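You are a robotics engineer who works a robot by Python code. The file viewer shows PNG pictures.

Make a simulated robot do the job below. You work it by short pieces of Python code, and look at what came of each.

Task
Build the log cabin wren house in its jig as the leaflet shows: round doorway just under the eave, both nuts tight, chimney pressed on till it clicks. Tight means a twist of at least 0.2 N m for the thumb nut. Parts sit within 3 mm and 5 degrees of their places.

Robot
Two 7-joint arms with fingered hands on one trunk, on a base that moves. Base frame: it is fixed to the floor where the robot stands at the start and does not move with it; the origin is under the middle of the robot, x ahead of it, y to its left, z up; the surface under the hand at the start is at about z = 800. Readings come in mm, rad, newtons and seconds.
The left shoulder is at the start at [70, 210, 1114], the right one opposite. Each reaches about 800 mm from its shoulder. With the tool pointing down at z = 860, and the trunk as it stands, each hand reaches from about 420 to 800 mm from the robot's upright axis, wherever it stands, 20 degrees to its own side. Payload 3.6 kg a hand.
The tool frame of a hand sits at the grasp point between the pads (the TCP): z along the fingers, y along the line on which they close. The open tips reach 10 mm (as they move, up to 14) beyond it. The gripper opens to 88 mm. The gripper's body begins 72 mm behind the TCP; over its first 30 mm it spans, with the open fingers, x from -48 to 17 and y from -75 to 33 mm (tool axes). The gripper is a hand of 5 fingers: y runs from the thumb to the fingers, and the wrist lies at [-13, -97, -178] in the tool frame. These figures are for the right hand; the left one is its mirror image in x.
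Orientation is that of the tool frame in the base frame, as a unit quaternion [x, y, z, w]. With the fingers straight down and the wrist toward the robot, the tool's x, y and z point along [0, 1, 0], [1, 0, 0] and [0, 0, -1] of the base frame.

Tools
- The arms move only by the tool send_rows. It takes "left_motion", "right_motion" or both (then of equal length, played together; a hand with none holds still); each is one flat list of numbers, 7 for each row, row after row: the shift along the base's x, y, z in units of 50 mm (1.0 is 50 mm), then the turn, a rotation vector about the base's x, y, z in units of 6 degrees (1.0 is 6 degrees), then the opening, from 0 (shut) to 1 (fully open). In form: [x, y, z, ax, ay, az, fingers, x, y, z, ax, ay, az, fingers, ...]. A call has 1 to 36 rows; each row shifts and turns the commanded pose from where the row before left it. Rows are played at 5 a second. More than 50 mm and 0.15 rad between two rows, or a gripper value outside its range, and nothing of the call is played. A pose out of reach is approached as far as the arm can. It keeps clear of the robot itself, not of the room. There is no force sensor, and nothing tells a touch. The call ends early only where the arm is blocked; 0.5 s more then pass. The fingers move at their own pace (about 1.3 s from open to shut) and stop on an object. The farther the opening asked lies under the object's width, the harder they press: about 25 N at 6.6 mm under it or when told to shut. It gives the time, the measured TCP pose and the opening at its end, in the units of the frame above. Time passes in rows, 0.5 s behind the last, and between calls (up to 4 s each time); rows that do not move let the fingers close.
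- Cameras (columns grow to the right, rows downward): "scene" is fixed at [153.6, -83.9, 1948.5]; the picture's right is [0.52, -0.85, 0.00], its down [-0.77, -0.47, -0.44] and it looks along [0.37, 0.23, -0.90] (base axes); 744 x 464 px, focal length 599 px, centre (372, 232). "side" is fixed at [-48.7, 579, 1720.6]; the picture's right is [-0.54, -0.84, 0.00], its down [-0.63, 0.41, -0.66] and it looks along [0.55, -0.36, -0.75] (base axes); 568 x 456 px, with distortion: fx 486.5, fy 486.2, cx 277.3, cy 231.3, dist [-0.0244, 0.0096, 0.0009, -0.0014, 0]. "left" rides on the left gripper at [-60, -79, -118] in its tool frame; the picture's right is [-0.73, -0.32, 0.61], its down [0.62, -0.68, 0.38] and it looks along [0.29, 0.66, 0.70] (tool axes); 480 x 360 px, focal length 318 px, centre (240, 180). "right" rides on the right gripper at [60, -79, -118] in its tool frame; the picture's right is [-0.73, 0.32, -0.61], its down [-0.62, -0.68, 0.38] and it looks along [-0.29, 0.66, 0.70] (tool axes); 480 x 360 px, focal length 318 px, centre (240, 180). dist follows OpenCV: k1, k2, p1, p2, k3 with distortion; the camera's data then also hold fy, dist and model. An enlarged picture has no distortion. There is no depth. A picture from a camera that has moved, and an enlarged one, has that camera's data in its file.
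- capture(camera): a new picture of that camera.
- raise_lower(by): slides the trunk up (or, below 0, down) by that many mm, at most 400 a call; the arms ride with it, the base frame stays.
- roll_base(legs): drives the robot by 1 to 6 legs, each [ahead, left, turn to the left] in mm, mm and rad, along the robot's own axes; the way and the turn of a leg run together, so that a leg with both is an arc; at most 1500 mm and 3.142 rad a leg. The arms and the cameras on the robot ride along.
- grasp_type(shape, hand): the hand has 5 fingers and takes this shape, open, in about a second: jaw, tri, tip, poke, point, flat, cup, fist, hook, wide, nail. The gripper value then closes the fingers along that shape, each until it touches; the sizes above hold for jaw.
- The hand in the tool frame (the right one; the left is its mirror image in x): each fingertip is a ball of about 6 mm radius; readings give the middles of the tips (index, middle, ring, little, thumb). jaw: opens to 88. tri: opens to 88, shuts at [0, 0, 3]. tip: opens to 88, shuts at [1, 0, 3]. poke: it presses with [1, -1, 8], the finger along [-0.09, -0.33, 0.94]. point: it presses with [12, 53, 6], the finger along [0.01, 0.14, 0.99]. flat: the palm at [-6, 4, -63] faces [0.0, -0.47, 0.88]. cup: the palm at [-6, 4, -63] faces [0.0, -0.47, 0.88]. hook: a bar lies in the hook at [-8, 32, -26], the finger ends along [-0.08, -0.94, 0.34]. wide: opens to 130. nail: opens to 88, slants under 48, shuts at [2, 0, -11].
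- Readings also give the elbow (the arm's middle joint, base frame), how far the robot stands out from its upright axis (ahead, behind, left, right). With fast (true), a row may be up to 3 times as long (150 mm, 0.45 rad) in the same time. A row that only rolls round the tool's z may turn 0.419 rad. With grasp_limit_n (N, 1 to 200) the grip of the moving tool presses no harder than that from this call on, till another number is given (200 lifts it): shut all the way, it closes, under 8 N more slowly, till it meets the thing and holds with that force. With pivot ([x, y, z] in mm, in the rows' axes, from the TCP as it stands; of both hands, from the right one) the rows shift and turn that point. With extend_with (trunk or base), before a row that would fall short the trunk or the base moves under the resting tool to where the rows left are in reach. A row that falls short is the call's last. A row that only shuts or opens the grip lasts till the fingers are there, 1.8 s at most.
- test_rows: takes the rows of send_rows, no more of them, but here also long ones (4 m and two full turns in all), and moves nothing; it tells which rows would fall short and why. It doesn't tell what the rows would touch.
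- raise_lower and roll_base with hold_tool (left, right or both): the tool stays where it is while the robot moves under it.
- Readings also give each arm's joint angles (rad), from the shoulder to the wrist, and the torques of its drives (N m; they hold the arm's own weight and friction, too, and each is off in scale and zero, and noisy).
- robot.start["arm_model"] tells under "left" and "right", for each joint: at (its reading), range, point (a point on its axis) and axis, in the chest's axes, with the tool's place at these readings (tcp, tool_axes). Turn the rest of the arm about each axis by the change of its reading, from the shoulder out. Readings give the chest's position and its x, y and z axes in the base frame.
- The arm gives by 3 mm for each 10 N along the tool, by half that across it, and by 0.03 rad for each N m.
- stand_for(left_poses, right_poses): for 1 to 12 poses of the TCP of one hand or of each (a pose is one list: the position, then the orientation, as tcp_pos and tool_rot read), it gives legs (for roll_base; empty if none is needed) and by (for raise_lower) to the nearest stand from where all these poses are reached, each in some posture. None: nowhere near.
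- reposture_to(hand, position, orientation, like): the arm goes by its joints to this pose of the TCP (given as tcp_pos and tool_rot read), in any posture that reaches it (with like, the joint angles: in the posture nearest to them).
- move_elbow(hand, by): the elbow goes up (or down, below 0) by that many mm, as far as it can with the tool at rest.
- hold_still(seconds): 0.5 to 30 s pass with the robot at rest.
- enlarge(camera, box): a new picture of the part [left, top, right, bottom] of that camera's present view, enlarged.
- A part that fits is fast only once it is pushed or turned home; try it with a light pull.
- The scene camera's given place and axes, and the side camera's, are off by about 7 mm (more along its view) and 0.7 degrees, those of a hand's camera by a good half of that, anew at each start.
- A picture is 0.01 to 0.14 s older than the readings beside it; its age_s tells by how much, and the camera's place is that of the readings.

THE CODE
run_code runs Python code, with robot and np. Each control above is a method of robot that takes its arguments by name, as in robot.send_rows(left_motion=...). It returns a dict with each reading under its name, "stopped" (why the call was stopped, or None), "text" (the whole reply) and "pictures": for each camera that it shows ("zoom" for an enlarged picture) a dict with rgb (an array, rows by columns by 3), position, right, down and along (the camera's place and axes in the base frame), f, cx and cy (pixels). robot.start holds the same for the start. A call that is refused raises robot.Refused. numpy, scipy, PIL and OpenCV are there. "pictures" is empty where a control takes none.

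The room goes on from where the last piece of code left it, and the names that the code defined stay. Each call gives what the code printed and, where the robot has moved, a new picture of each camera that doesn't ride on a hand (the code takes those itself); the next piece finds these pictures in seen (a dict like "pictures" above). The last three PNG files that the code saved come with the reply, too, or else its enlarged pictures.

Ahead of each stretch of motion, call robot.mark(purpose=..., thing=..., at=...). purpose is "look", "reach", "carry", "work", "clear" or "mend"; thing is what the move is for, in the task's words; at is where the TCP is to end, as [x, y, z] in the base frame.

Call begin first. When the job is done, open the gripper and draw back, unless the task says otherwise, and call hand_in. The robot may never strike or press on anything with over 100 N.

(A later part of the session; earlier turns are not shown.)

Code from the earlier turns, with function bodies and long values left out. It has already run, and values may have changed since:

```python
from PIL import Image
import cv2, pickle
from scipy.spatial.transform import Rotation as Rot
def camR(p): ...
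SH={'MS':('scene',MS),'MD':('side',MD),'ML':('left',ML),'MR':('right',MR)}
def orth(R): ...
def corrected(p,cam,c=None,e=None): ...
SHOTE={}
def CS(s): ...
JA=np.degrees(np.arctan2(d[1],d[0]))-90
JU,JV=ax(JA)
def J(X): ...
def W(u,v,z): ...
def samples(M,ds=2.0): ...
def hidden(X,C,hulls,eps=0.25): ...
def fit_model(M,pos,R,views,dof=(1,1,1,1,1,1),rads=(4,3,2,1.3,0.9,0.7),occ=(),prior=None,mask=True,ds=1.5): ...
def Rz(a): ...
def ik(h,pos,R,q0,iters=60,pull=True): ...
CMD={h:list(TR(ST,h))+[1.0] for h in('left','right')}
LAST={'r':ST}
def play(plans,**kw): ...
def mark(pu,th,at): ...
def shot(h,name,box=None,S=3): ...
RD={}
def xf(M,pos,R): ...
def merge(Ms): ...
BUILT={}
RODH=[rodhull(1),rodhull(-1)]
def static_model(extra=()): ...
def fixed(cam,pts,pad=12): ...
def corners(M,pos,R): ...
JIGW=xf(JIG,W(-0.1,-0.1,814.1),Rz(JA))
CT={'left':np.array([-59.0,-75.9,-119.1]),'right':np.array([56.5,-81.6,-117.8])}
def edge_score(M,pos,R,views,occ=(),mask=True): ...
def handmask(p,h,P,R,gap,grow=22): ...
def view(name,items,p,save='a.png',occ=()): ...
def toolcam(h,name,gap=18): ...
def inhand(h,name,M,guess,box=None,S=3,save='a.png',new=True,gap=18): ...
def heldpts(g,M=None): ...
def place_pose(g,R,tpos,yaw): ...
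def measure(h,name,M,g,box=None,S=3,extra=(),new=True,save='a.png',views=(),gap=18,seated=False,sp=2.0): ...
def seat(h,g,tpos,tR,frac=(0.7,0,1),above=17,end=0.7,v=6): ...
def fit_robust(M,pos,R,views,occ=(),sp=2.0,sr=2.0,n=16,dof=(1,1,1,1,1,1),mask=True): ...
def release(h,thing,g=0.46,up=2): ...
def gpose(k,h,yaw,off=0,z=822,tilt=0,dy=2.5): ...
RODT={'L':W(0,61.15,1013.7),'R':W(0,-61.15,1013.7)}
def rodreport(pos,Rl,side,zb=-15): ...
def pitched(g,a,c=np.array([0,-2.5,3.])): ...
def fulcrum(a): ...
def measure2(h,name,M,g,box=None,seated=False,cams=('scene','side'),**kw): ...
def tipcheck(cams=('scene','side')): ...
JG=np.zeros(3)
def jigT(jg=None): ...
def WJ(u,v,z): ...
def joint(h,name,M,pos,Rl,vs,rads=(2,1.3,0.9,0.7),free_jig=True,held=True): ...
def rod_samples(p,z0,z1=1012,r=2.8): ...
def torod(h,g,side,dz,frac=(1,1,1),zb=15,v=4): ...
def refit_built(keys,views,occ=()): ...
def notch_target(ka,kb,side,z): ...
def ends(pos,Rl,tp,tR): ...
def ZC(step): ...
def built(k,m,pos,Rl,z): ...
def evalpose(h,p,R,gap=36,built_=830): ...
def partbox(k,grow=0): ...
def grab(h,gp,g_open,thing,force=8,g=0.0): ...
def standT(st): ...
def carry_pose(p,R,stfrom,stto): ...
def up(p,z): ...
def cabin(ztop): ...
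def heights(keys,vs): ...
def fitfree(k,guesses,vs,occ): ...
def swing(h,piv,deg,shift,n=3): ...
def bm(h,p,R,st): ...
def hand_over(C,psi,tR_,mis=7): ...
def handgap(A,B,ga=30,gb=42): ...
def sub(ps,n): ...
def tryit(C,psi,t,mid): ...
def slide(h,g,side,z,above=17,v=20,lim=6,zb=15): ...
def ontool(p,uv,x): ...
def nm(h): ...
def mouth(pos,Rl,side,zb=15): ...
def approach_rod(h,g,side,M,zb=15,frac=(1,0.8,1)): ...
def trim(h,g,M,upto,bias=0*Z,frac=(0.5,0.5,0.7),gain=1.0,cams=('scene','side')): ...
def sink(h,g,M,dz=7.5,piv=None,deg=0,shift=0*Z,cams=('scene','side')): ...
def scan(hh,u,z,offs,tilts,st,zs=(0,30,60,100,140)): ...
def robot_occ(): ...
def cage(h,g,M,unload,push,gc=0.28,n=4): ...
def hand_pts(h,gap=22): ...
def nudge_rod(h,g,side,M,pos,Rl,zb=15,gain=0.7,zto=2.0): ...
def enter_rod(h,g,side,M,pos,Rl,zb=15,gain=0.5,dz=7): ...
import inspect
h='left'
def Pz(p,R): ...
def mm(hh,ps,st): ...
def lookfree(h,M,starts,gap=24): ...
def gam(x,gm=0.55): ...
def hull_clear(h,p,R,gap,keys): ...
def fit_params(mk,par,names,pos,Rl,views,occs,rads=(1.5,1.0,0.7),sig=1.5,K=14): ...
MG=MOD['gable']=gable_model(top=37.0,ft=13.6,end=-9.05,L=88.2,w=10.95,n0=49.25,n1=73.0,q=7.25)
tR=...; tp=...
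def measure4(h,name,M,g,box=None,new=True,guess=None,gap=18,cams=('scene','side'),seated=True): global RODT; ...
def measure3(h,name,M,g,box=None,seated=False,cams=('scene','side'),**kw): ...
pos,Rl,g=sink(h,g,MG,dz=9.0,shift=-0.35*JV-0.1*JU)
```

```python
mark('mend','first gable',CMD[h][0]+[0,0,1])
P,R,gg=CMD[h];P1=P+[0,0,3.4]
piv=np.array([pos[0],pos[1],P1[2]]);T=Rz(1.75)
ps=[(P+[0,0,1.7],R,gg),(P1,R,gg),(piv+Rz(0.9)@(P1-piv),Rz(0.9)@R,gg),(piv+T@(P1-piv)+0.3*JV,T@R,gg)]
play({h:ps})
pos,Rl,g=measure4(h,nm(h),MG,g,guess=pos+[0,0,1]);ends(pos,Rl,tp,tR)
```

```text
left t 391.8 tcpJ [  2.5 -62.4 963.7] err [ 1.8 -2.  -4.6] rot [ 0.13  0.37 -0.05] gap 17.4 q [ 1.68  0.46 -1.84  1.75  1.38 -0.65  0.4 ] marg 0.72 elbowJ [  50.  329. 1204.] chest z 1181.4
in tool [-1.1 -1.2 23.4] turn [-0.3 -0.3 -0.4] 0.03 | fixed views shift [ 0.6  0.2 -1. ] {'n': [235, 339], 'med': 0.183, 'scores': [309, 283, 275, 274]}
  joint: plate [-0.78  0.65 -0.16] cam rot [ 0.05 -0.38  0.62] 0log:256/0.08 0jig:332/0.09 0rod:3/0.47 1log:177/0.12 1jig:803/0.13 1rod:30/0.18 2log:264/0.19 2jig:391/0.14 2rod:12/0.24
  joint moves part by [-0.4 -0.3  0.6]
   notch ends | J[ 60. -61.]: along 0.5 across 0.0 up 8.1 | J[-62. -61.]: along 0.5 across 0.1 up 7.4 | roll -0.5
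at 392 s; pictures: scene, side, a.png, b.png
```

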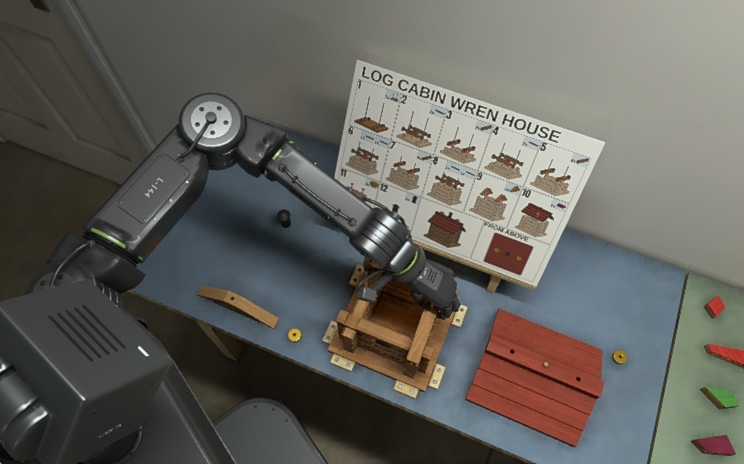

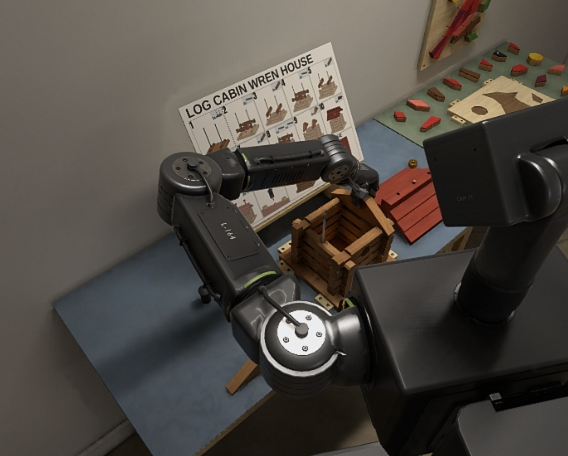

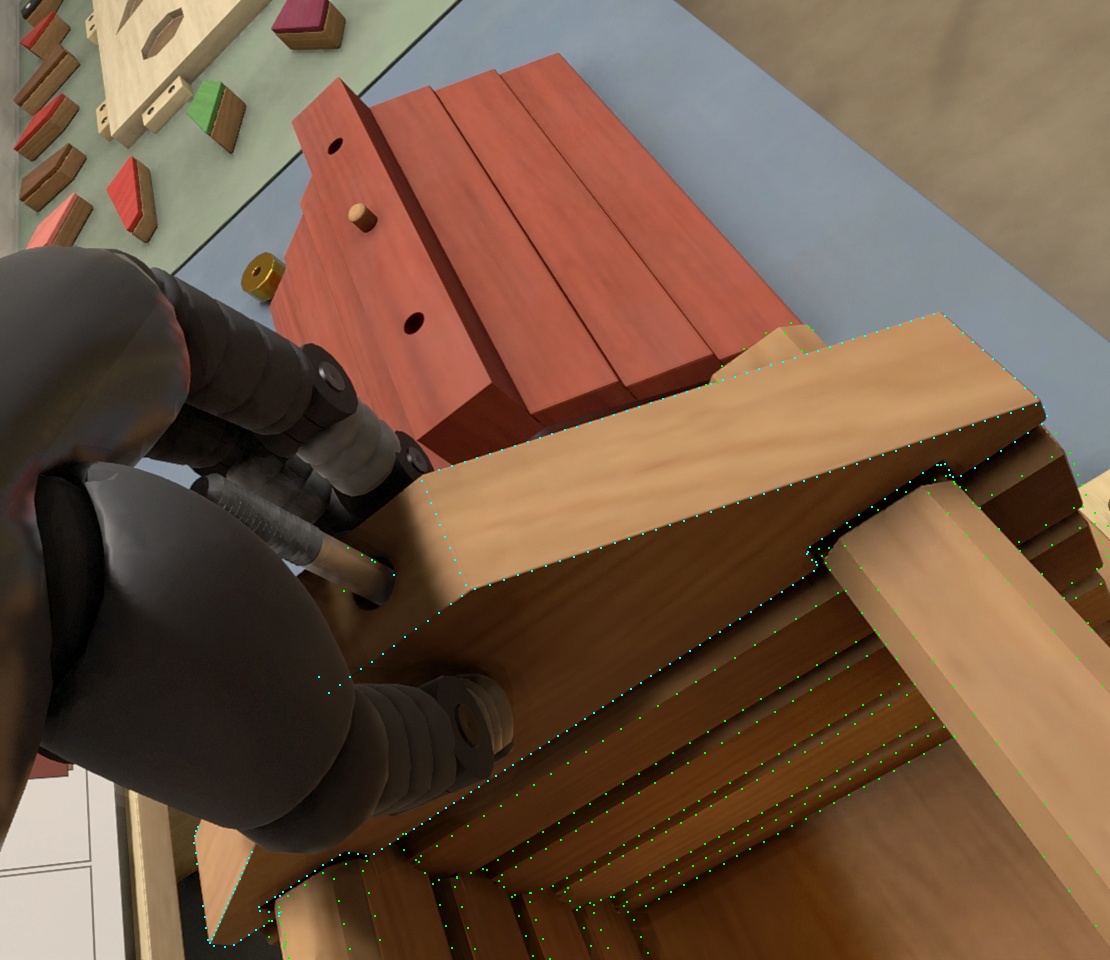

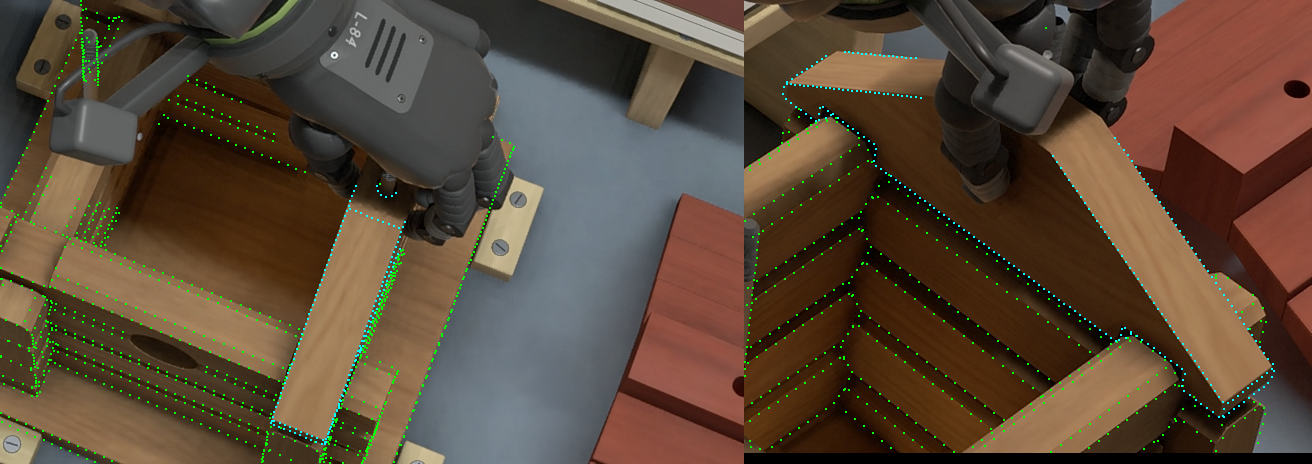

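```python
def measure4(h,name,M,g,box=None,new=True,guess=None,gap=18,cams=('scene','side'),seated=True):
    global RODT
    P,R=CMD[h][:2]
    if guess is not None: P=guess-R@g[0];CMD[h][0]=P
    vs=[fixed(cam,corners(M,P+R@g[0],R@g[1]),5) for cam in cams]
    if new: shot(h,name,box or ([0,40,370,360] if h=='right' else [110,40,480,360]))
    SHOTE.pop(name,None);p=toolcam(h,name,gap);Rj,tj=jigT();S=xf(static_model(),tj,Rj);occ=RODH+(S['H'] if seated else []);ro=robot_occ()
    pos,Rl,info=fit_robust(M,P+R@g[0],R@g[1],[p],occ=occ,sp=1.5,n=8)
    gt=(R.T@(pos-P),R.T@Rl);rng=np.random.default_rng(1);res=[]
    for i in range(14):
        try:
            a,B,_=fit_model(M,pos+(rng.normal(0,1.6,3) if i else 0),Rl,vs,dof=(1,1,1,0,0,0),rads=(3,2,1.3),occ=occ+ro,ds=2.5)
            a,B,info1=fit_model(M,a,B,vs,rads=(1.3,0.9,0.7),occ=occ+ro,ds=2.5,prior=(5,0.006));res.append((edge_score(M,a,B,vs,occ+ro,True),a,B,info1))
        except Exception as ex: pass
    s_,pos1,Rl1,info1=max(res,key=lambda x:x[0])
    cam,raw=SH[name];p0=corrected(raw,cam);e=np.zeros(6);e[:3]=orth(camR(raw))@(p['position']+pos1-pos-p0['position']);SHOTE[name]=e
    print('in tool',gt[0].round(1),'turn',np.degrees(Rot.from_matrix(gt[1]@g[1].T).as_rotvec()).round(1),info['med'],'| fixed views shift',(Rz(JA).T@(pos1-pos)).round(1),np.degrees(Rz(JA).T@Rot.from_matrix(Rl1@Rl.T).as_rotvec()).round(2),info1,sorted([round(x[0]) for x in res])[-4:])
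    e,pos2,Rl2,jg=joint(h,name,M,pos1,Rl1,vs,rads=(1.3,1.1,0.9,0.7))
    print('  joint moves part by',(Rz(JA).T@(pos2-pos1)).round(1))
    pos,Rl=pos2,Rl2;SHOTE[name]=e;JG[:]=jg;p=CS(name);CMD[h][0]=p['position']-R@CT[h];g=(R.T@(pos-CMD[h][0]),R.T@Rl)
    RODT={'L':WJ(0,61.15,1013.7),'R':WJ(0,-61.15,1013.7)}
    Rj,tj=jigT();S=xf(static_model(),tj,Rj);occ=RODH+S['H'];ims=[]
    for i,q in enumerate([p]+vs):
        Xr=np.vstack([rod_samples(q,900),samples(static_model(),4.0)[0]])@Rj.T+tj;Xr=Xr[(Xr-q['position'])@q['along']>40];q['dbg']=Xr[~hidden(Xr,q['position'],xf(M,pos,Rl)['H']+S['H']+(ro if i else []))]
        im=view('',[(M,pos,Rl)],q,None,occ+(ro if i else []))
        if i==0: Image.fromarray(im).save('a.png')
        else: ims.append(cv2.copyMakeBorder(im,0,464-im.shape[0],0,0,0))
    if ims: Image.fromarray(np.hstack(ims)).save('b.png')
    return pos,Rl,g
pos,Rl,g=measure4(h,'L104',MG,g,new=False,guess=pos+[0,0,1]);ends(pos,Rl,tp,tR)
```

```text
in tool [-1.1 -1.2 23.4] turn [ 0.2 -0.8 -0.4] 0.03 | fixed views shift [ 1.8 -0.4  0.1] [-0.09 -1.21 -0.22] {'n': [143, 210], 'med': 0.089} [369, 370, 370, 370]
  joint: plate [-0.77  0.61 -0.17] cam rot [ 0.05 -0.43  0.7 ] 0log:255/0.08 0jig:329/0.10 0rod:3/0.57 1log:176/0.11 1jig:810/0.14 1rod:33/0.23 2log:261/0.17 2jig:393/0.14 2rod:12/0.29
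  joint moves part by [-0.5 -0.1 -0.3]
   notch ends | J[ 60. -61.]: along 0.4 across -0.0 up 8.2 | J[-62. -61.]: along 0.4 across 0.1 up 7.2 | roll -0.5
at 392 s; pictures: a.png, b.png
```

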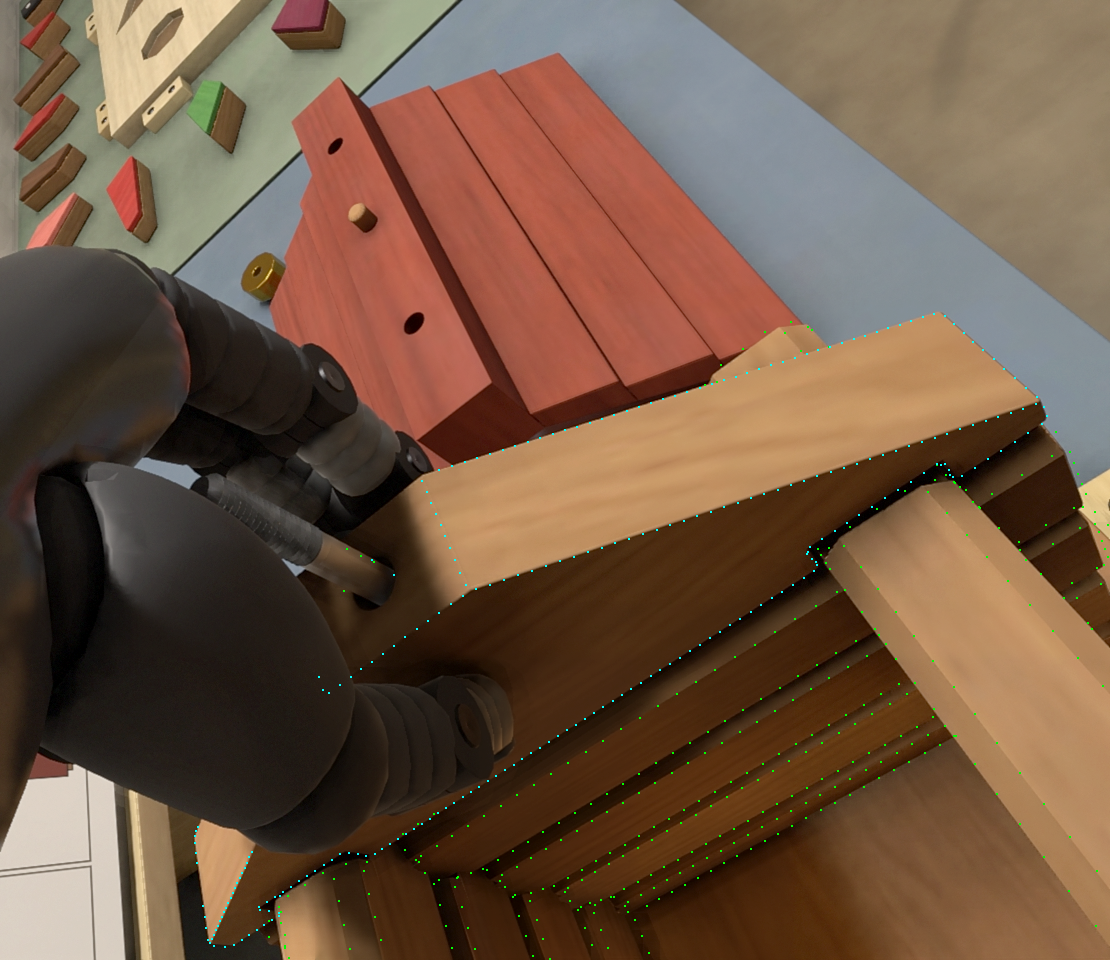

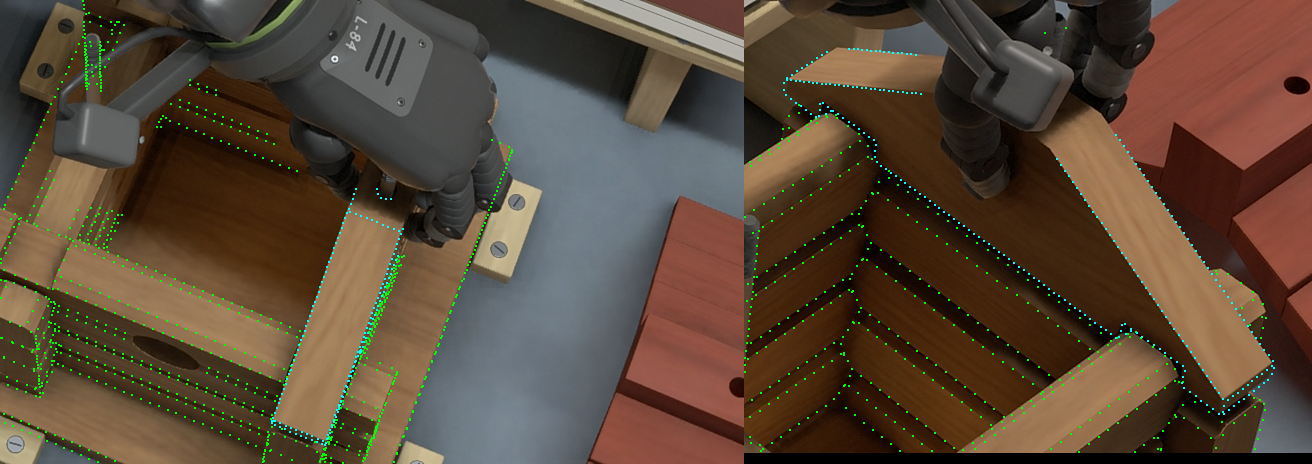

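```python
vs=cabin(985);ro=robot_occ();Rj,tj=jigT();S=xf(static_model(),tj,Rj)
a,B,info=fit_robust(MG,pos,Rl,vs,occ=RODH+S['H']+ro,sp=1.0,sr=0.7,n=10);print(info);ends(a,B,tp,tR)
for k in ('A','G','C'):
    M_,p_,R_=BUILT[k];others=merge([JIGW]+[xf(*v) for kk,v in BUILT.items() if kk!=k]);oc=xf(others,tj,Rj)['H']+RODH+ro+xf(MG,a,B)['H']
    p2,R2_,info=fit_model(M_,Rj@p_+tj,Rj@R_,vs,rads=(2,1.3,0.9,0.7),occ=oc)
    print(k,J(p2).round(1),'was',J(Rj@p_+tj).round(1),np.degrees(Rz(JA).T@Rot.from_matrix(R2_@(Rj@R_).T).as_rotvec()).round(2),info)
c=W(-61,-61,930)+np.array([[x,y,z] for x in(-28,28) for y in(-22,22) for z in (-14,18)])
q2=fixed('scene',c,3);q3=fixed('side',c,3);c2=c+122*JU;q4=fixed('side',c2,3)
Image.fromarray(gam(np.hstack([q2['rgb'][:456],q3['rgb'],q4['rgb']]),0.7)).save('c.png')
```

```text
{'n': [233, 358], 'med': 0.15, 'scores': [344, 343, 342, 342]}
   notch ends | J[ 60. -61.]: along 0.5 across -0.7 up 7.8 | J[-62. -61.]: along 0.5 across 0.1 up 7.3 | roll -0.8
A [ 60.1   0.1 919.5] was [ 60.1   0.2 919.4] [0.16 0.05 0.11] {'n': [23, 522], 'med': 0.192}
G [-62.1  -0.1 920. ] was [-61.9  -0.3 919.4] [ 0.   -0.2   0.06] {'n': [651, 544], 'med': 0.191}
C [ -1.3 -61.4 904.5] was [ -1.7 -61.2 904.4] [ 0.5   0.43 -0.39] {'n': [153, 317], 'med': 0.175}
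Traceback (most recent call last):
  File "code254", line 9, in <module>
    Image.fromarray(gam(np.hstack([q2['rgb'][:456],q3['rgb'],q4['rgb']]),0.7)).save('c.png')
                        ~~~~~~~~~^^^^^^^^^^^^^^^^^^^^^^^^^^^^^^^^^^^^^^^
ValueError: all the input array dimensions except for the concatenation axis must match exactly, but along dimension 0, the array at index 0 has size 456 and the array at index 1 has size 453
at 392 s; pictures: 2379_zoom.png, 2380_zoom.png, 2381_zoom.png
```

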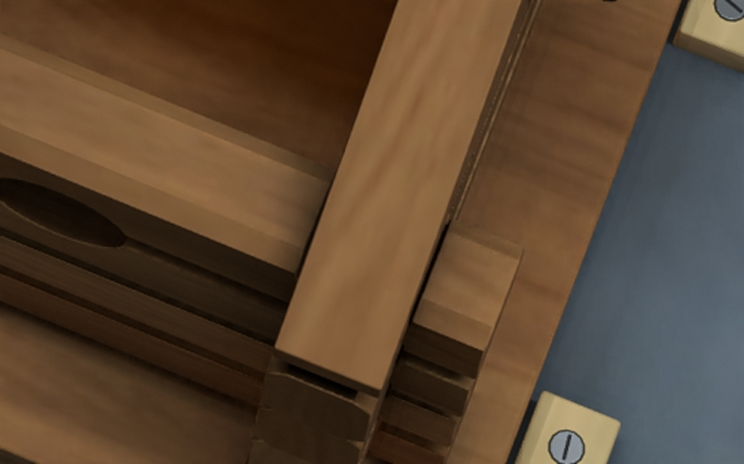

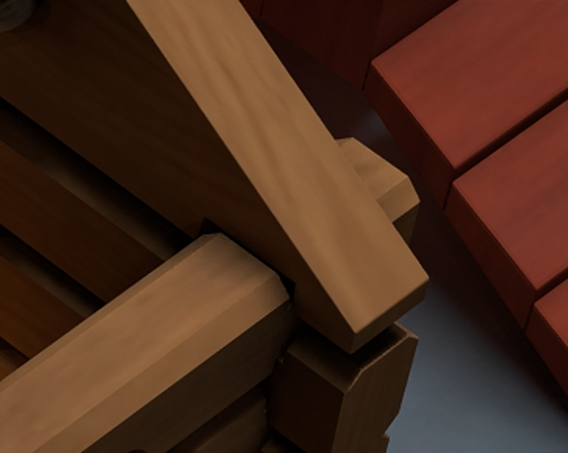

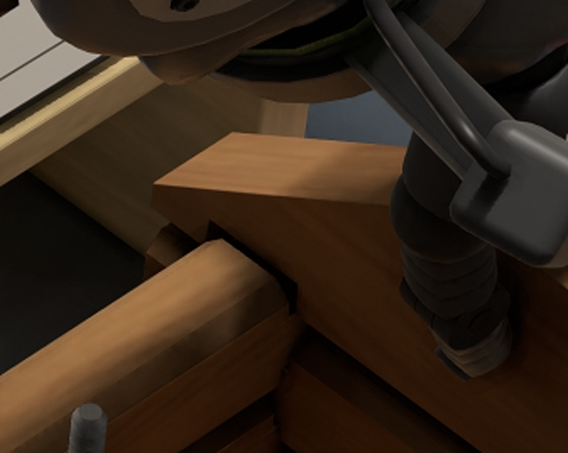

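```python
pos,Rl,g=sink(h,g,MG,dz=5.0)
```

```text
left t 392.8 tcpJ [  3.2 -64.6 961.2] err [ 4.  -4.4  1.7] rot [-0.1   0.38 -0.04] gap 16.9 q [ 1.67  0.46 -1.84  1.75  1.37 -0.65  0.4 ] marg 0.72 elbowJ [  48.  331. 1206.] chest z 1181.5
in tool [-1.6 -0.8 22.4] turn [-0.1 -2.5 -1.2] 0.029 | fixed views shift [ 1.3 -0.1  3.2] [-0.07  0.09 -0.07] {'n': [136, 200], 'med': 0.058} [435, 435, 435, 435]
  joint: plate [-0.96  0.64 -0.14] cam rot [0.09 0.27 0.03] 0log:239/0.03 0jig:338/0.05 0rod:4/0.15 1log:169/0.11 1jig:750/0.13 1rod:37/0.21 2log:245/0.04 2jig:392/0.10 2rod:13/0.19
  joint moves part by [ 0.  -0.  -0.1]
   notch ends | J[ 60. -61.]: along -0.6 across 0.9 up 3.5 | J[-62. -61.]: along -0.5 across -1.0 up 8.3 | roll -0.7
at 393 s; pictures: scene, side, a.png, b.png
```

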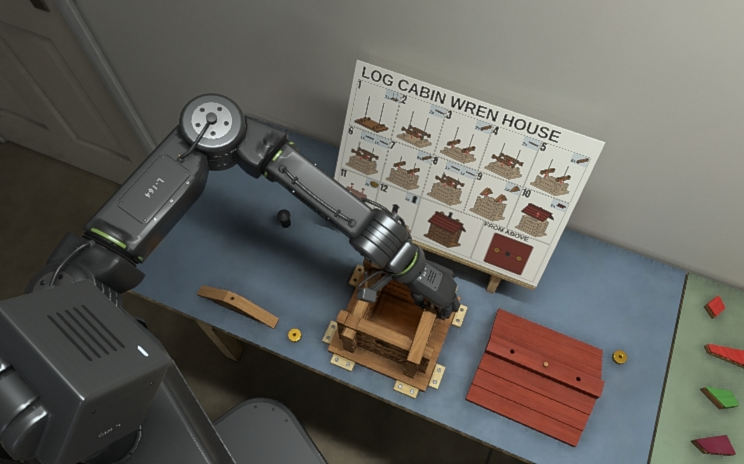

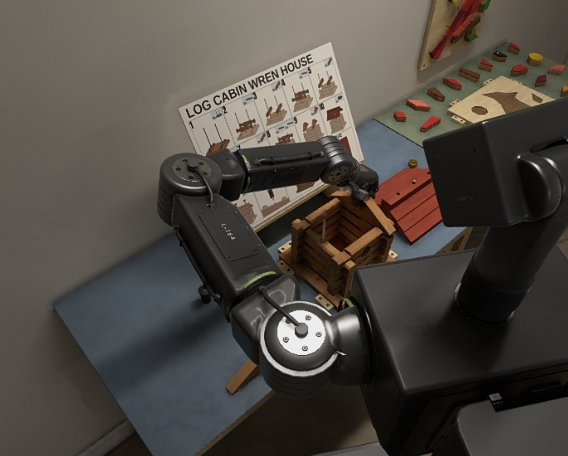

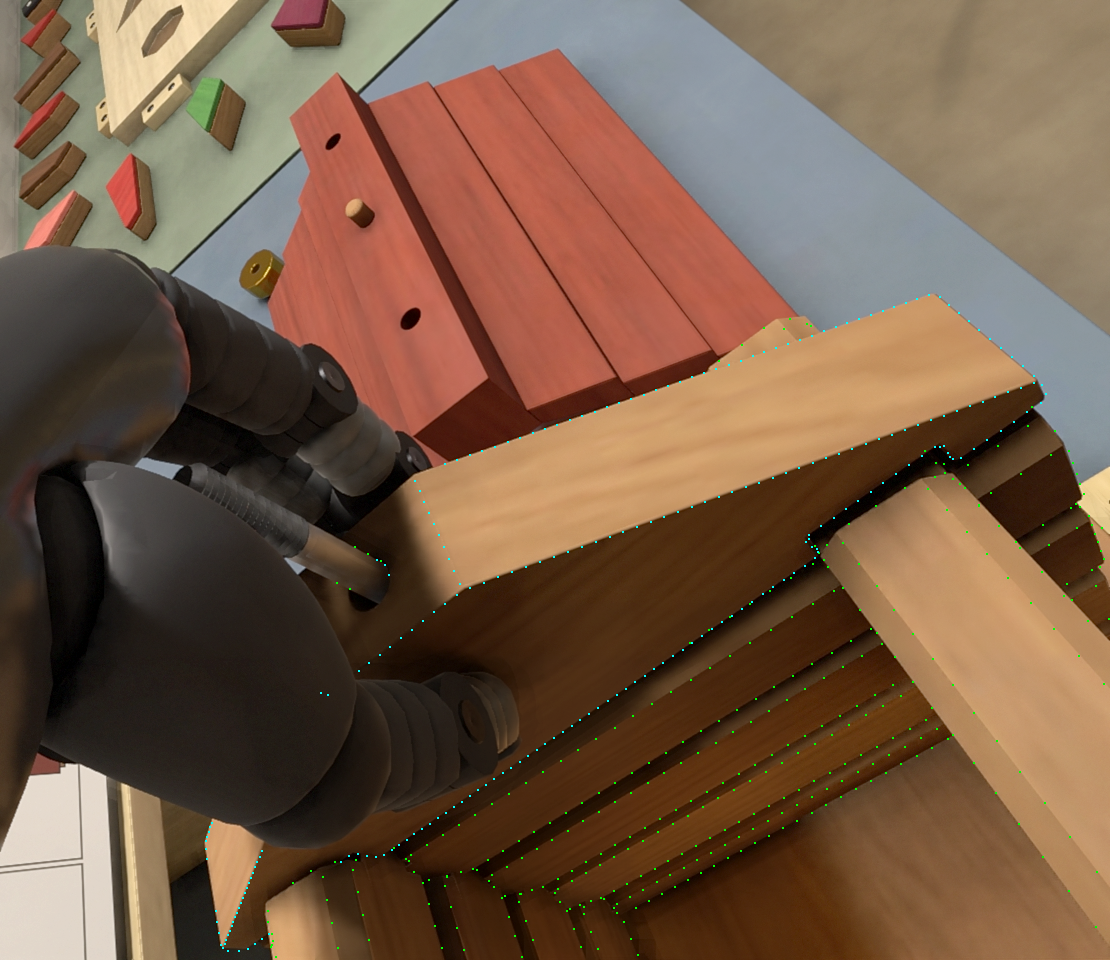

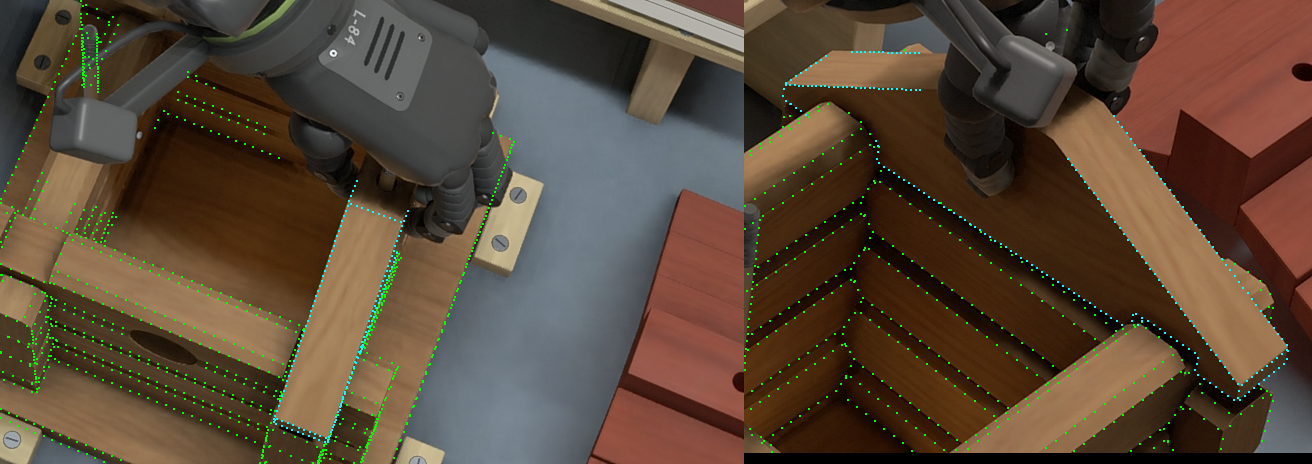

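```python
P,R,gg=CMD[h];P1=P+[0,0,2.8];piv=np.array([pos[0],pos[1],P1[2]]);T=Rz(-0.9);P2=piv+T@(P1-piv)+0.3*JU
ps=[(P1,R,gg),(P2,T@R,gg),(P2,T@R,gg)]+[(P2-[0,0,d],T@R,gg) for d in (2,4.5,6.5)]
play({h:ps})
pos,Rl,g=measure4(h,nm(h),MG,g,guess=pos-[0,0,2.5]);ends(pos,Rl,tp,tR)
```

```text
left t 394.5 tcpJ [  2.9 -64.2 957.3] err [ 1.2 -3.6 -1.9] rot [ 0.01  0.23 -0.18] gap 17.5 q [ 1.66  0.46 -1.84  1.74  1.4  -0.65  0.36] marg 0.72 elbowJ [  52.  327. 1200.] chest z 1182.5
in tool [-2.1 -0.6 20.4] turn [-0.3  0.2 -1. ] 0.032 | fixed views shift [-0.3  0.3 -0.1] [-0.12  0.2  -0.1 ] {'n': [142, 206], 'med': 0.069} [439, 439, 439, 439]
  joint: plate [-0.99  0.67 -0.15] cam rot [ 0.11  0.3  -0.04] 0log:238/0.04 0jig:341/0.05 0rod:3/0.21 1log:174/0.10 1jig:777/0.14 1rod:29/0.30 2log:251/0.05 2jig:393/0.09 2rod:14/0.20
  joint moves part by [ 0. -0. -0.]
   notch ends | J[ 60. -61.]: along -0.7 across 1.0 up 3.0 | J[-62. -61.]: along -0.5 across -0.8 up 8.1 | roll -1.0
at 395 s; pictures: scene, side, a.png, b.png
```

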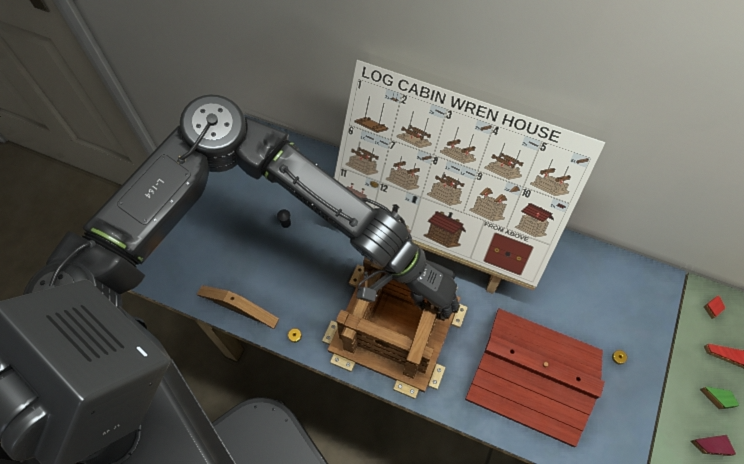

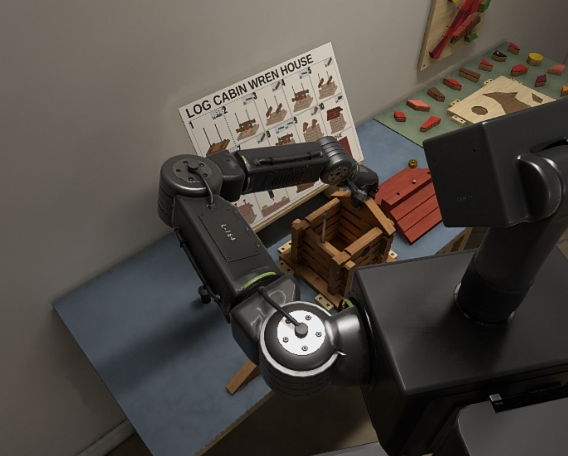

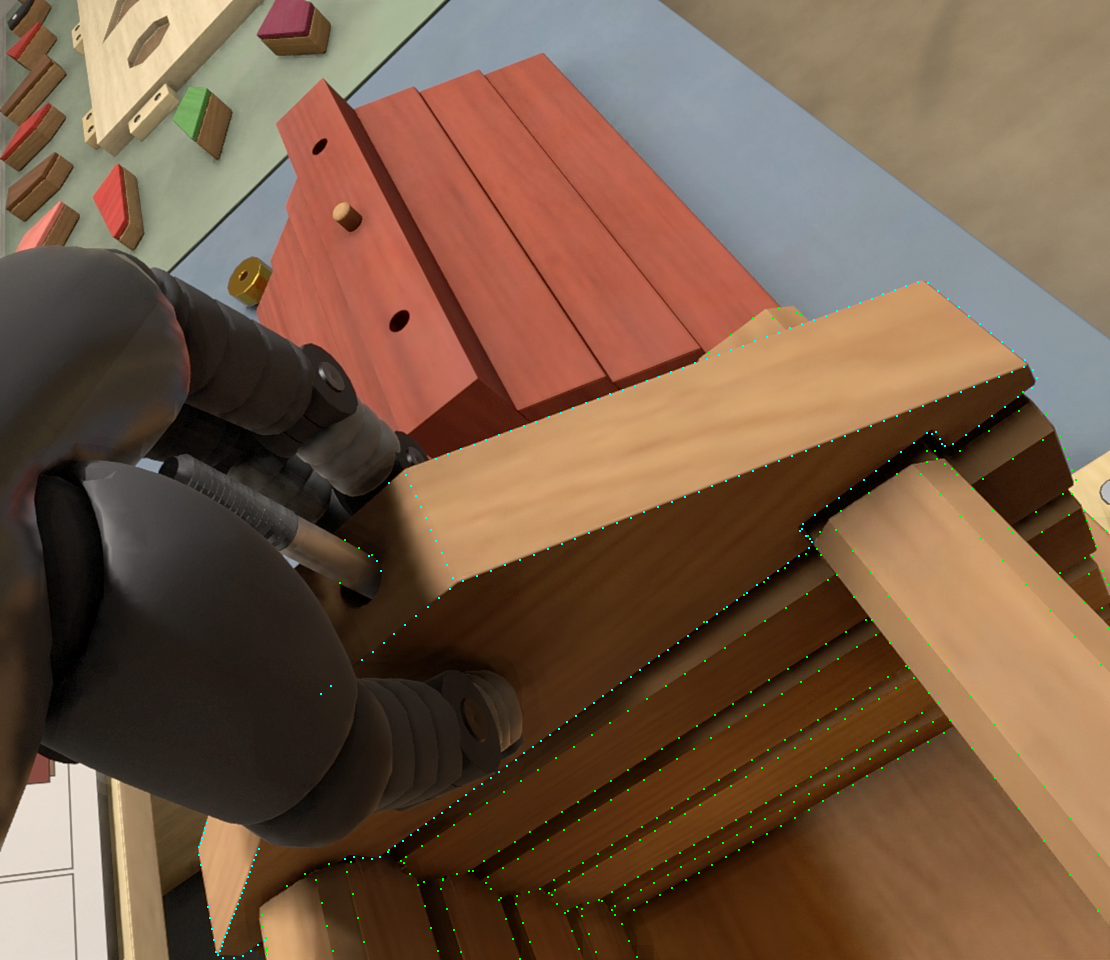

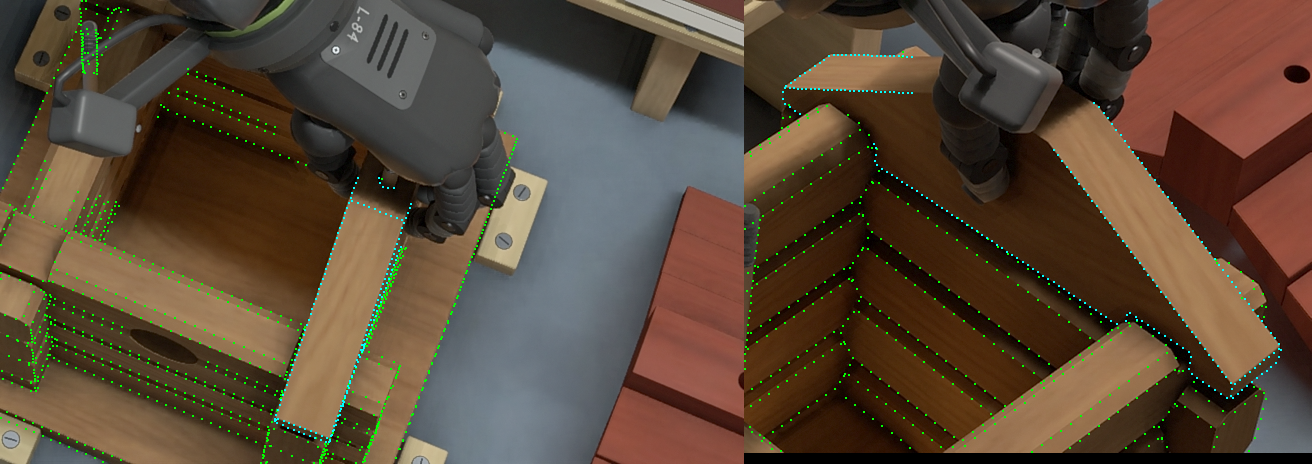

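```python
P,R,gg=CMD[h];T=Rot.from_rotvec(-np.radians(1.4)*JV).as_matrix()
print('front end dz',(T@(-61*JU))[2].round(2))
P1=P+[0,0,2.5];P2=pos+T@(P-pos)+[0,0,4.4]+0.7*JU
play({h:[(P1,R,gg),((P1+P2)/2,Rot.from_rotvec(-np.radians(0.7)*JV).as_matrix()@R,gg),(P2,T@R,gg)]})
pos,Rl,g=measure4(h,nm(h),MG,g,guess=pos+[0,0,2.2]);ends(pos,Rl,tp,tR)
```

```text
front end dz -1.49
left t 395.5 tcpJ [  2.9 -64.2 957.8] err [ 0.7 -3.8 -7.2] rot [ 0.01  0.02 -0.25] gap 17.9 q [ 1.66  0.46 -1.85  1.75  1.34 -0.65  0.4 ] marg 0.72 elbowJ [  49.  328. 1202.] chest z 1182.4
in tool [-2.6 -0.2 20.5] turn [-0.1 -0.8 -0.3] 0.026 | fixed views shift [-0.5  0.5 -2.4] [ 0.05  0.51 -0.21] {'n': [148, 206], 'med': 0.059} [449, 449, 449, 449]
  joint: plate [-1.01  0.69 -0.16] cam rot [ 0.04  0.3  -0.06] 0log:235/0.03 0jig:338/0.05 0rod:2/0.18 1log:180/0.11 1jig:780/0.12 1rod:34/0.54 2log:250/0.04 2jig:381/0.05 2rod:15/0.17
  joint moves part by [ 0. -0. -0.]
   notch ends | J[ 60. -61.]: along -0.7 across 0.9 up 3.1 | J[-62. -61.]: along -0.5 across -0.9 up 8.0 | roll -0.9
at 396 s; pictures: scene, side, a.png, b.png
```

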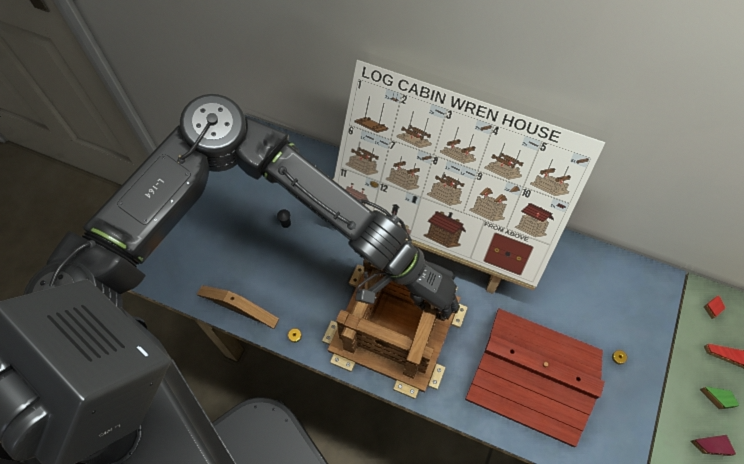

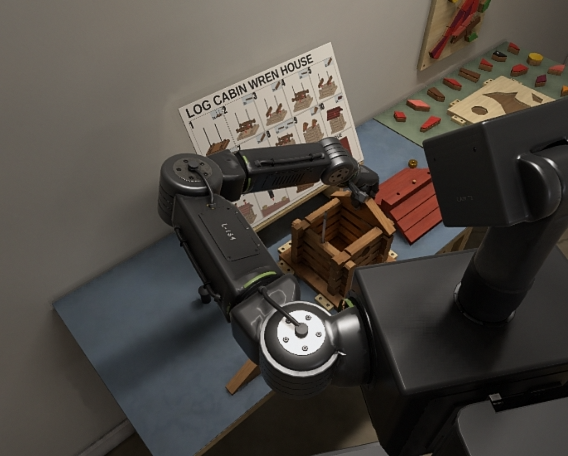

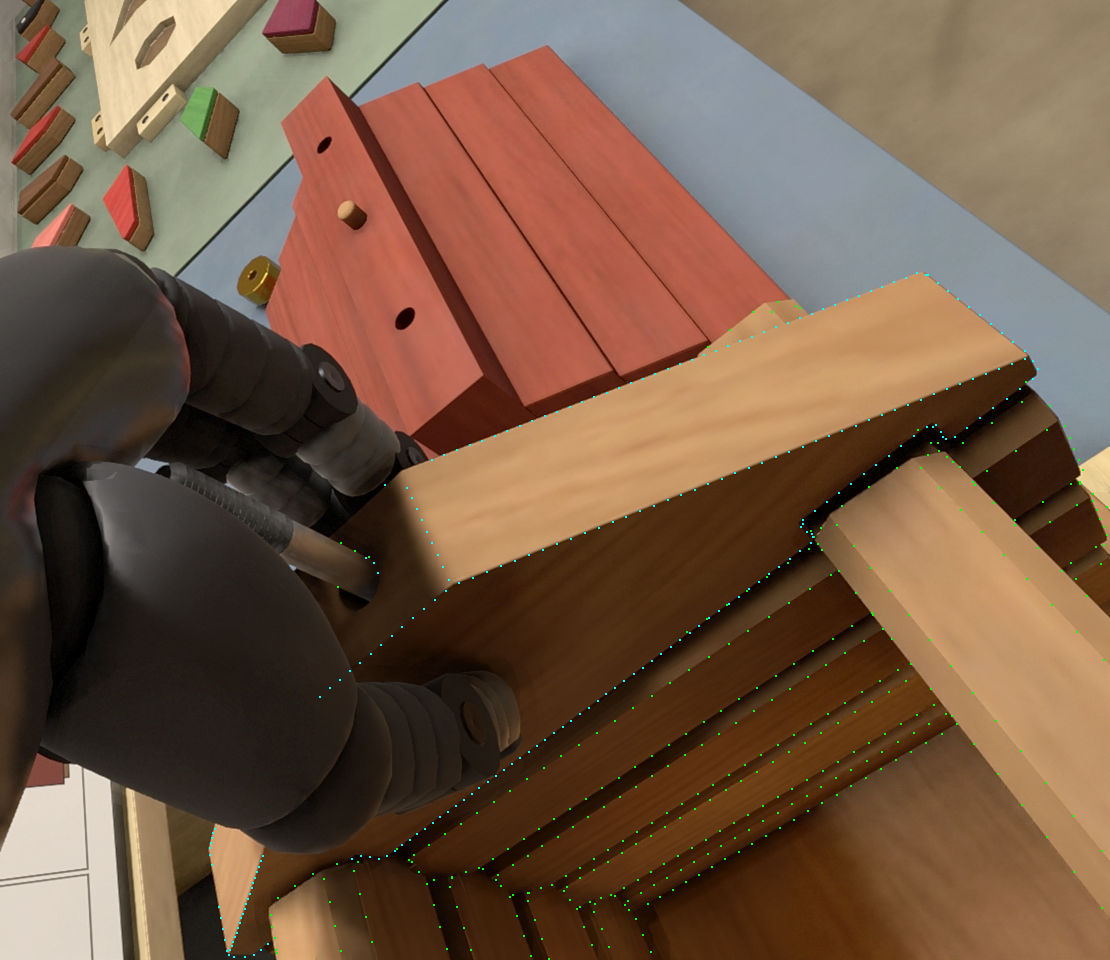

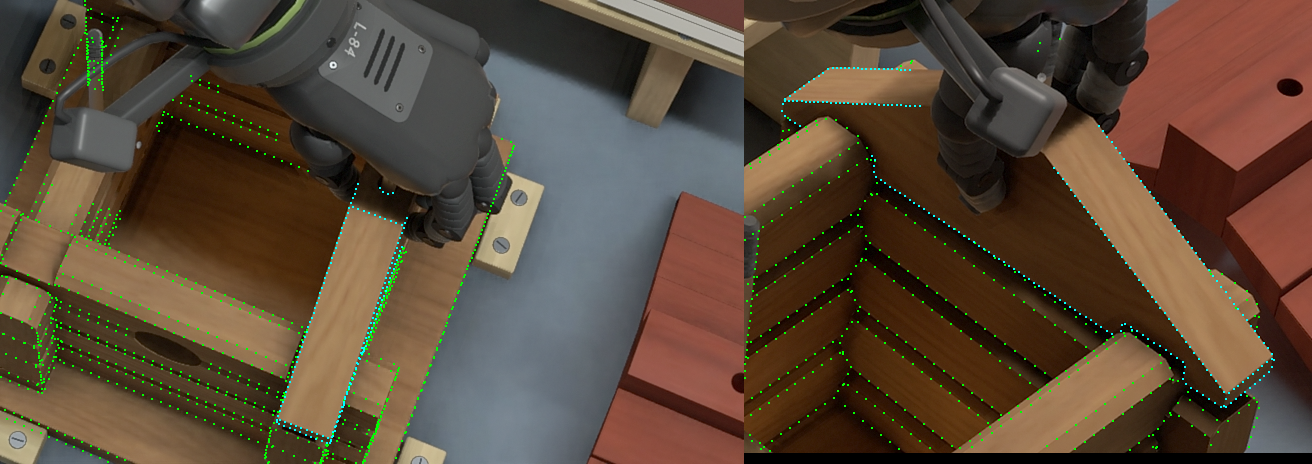

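```python
for n in ['L98','L99','L100','L101','L102','L103','L104','L105','L106','L107']:
    r=RD[n];print(n,r['left_joint torques'],J(np.array(r['left_tcp_pos'])).round(1),r['chest position'][2])
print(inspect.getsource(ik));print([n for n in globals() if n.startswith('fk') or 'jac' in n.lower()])
```

```text
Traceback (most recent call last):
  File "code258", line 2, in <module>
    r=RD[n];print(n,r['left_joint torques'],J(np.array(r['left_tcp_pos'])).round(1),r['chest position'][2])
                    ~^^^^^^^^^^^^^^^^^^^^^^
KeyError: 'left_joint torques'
at 396 s; pictures: none, as the robot has not moved
```

```python
print(RD['L107'].keys())
print(LAST['r']['left_joint torques'])
c=W(-61,-61,930)+np.array([[x,y,z] for x in(-28,28) for y in(-22,22) for z in (-14,18)])
q2=fixed('scene',c,3);q3=fixed('side',c,3);q4=fixed('side',c+122*JU,3)
def hs(ims):
    H=max(i.shape[0] for i in ims);return np.hstack([cv2.copyMakeBorder(i,0,H-i.shape[0],0,0,0) for i in ims])
Image.fromarray(gam(hs([q2['rgb'],q3['rgb'],q4['rgb']]),0.65)).save('c.png')
z=robot.enlarge(camera='left',box=[360,160,460,235]);Image.fromarray(cv2.resize(gam(z['pictures']['zoom']['rgb']),None,fx=2,fy=2,interpolation=cv2.INTER_CUBIC)).save('a.png')
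```

```text
dict_keys(['stopped', 'text', 'taken'])
[14.69, -0.22, 7.65, -0.4, -0.21, 0.56, -0.01]
at 396 s; pictures: c.png, a.png
```

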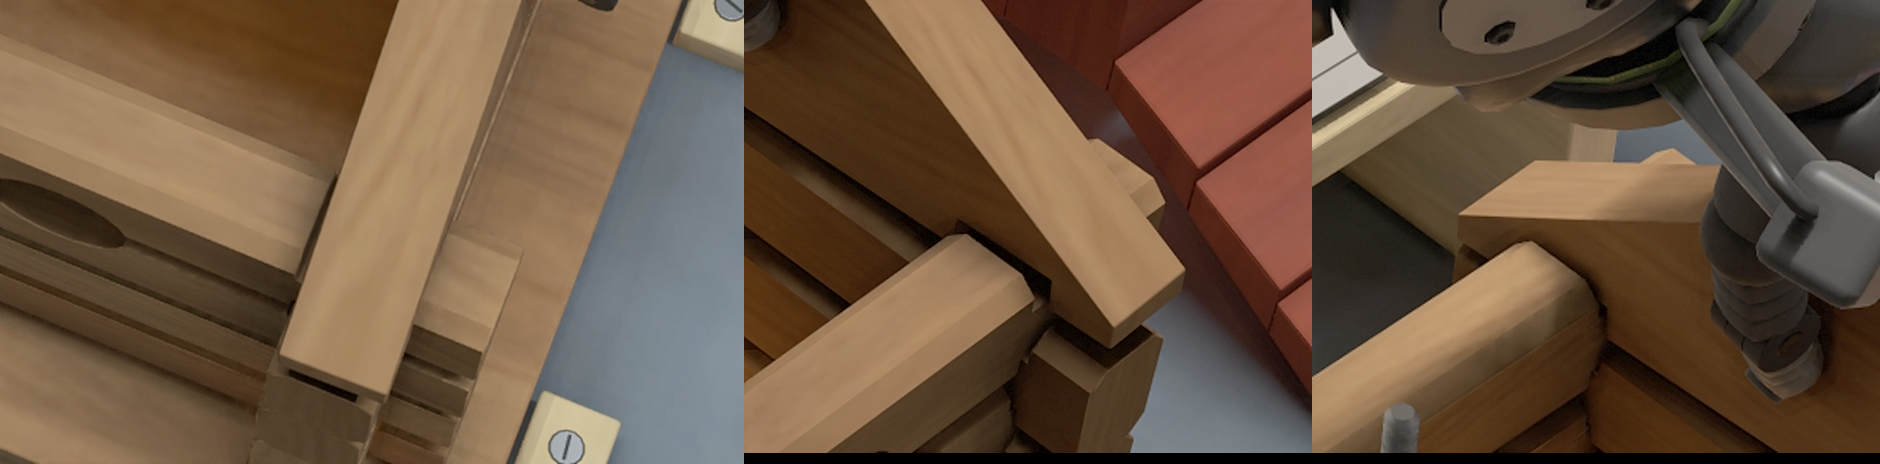

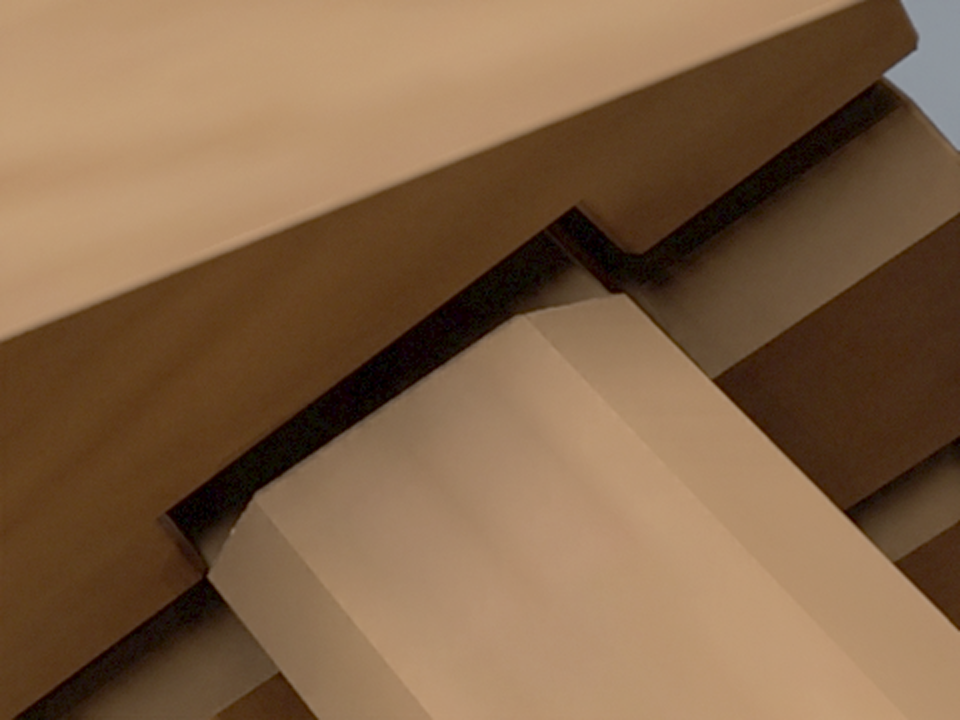

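```python
P,R,gg=CMD[h];P1=P+[0,0,2.0];piv=np.array([pos[0],pos[1],P1[2]])+61*JU*0.5;T=Rz(-0.8)
P2=piv+T@(P1-piv)+[0,0,1.0]+0.3*JU
play({h:[(P1,R,gg),((P1+P2)/2,Rz(-0.4)@R,gg),(P2,T@R,gg)]});print(LAST['r']['left_joint torques'])
pos,Rl,g=measure4(h,nm(h),MG,g,guess=pos+[0,0,2.5]);ends(pos,Rl,tp,tR)
```

```text
left t 396.4 tcpJ [  2.1 -64.3 961.9] err [ 0.2 -4.4 -1.7] rot [0.01 0.01 0.1 ] gap 16.7 q [ 1.67  0.46 -1.84  1.76  1.36 -0.66  0.38] marg 0.72 elbowJ [  50.  328. 1205.] chest z 1182.0
[15.79, -0.01, 9.3, -0.59, -0.09, 0.79, 0.0]
in tool [-1.3 -0.6 21.4] turn [-0.9  1.6  0.4] 0.03 | fixed views shift [-1.6  0.  -0.7] [0.03 0.36 0.03] {'n': [149, 210], 'med': 0.07} [440, 441, 441, 441]
  joint: plate [-0.97  0.65 -0.12] cam rot [-0.1   0.1  -0.12] 0log:254/0.03 0jig:344/0.05 0rod:4/0.12 1log:182/0.14 1jig:795/0.12 1rod:30/0.30 2log:256/0.05 2jig:397/0.07 2rod:16/0.17
  joint moves part by [ 0. -0. -0.]
   notch ends | J[ 60. -61.]: along -0.2 across -0.5 up 5.3 | J[-62. -61.]: along -0.2 across 0.3 up 7.7 | roll -1.8
at 396 s; pictures: scene, side, a.png, b.png
```

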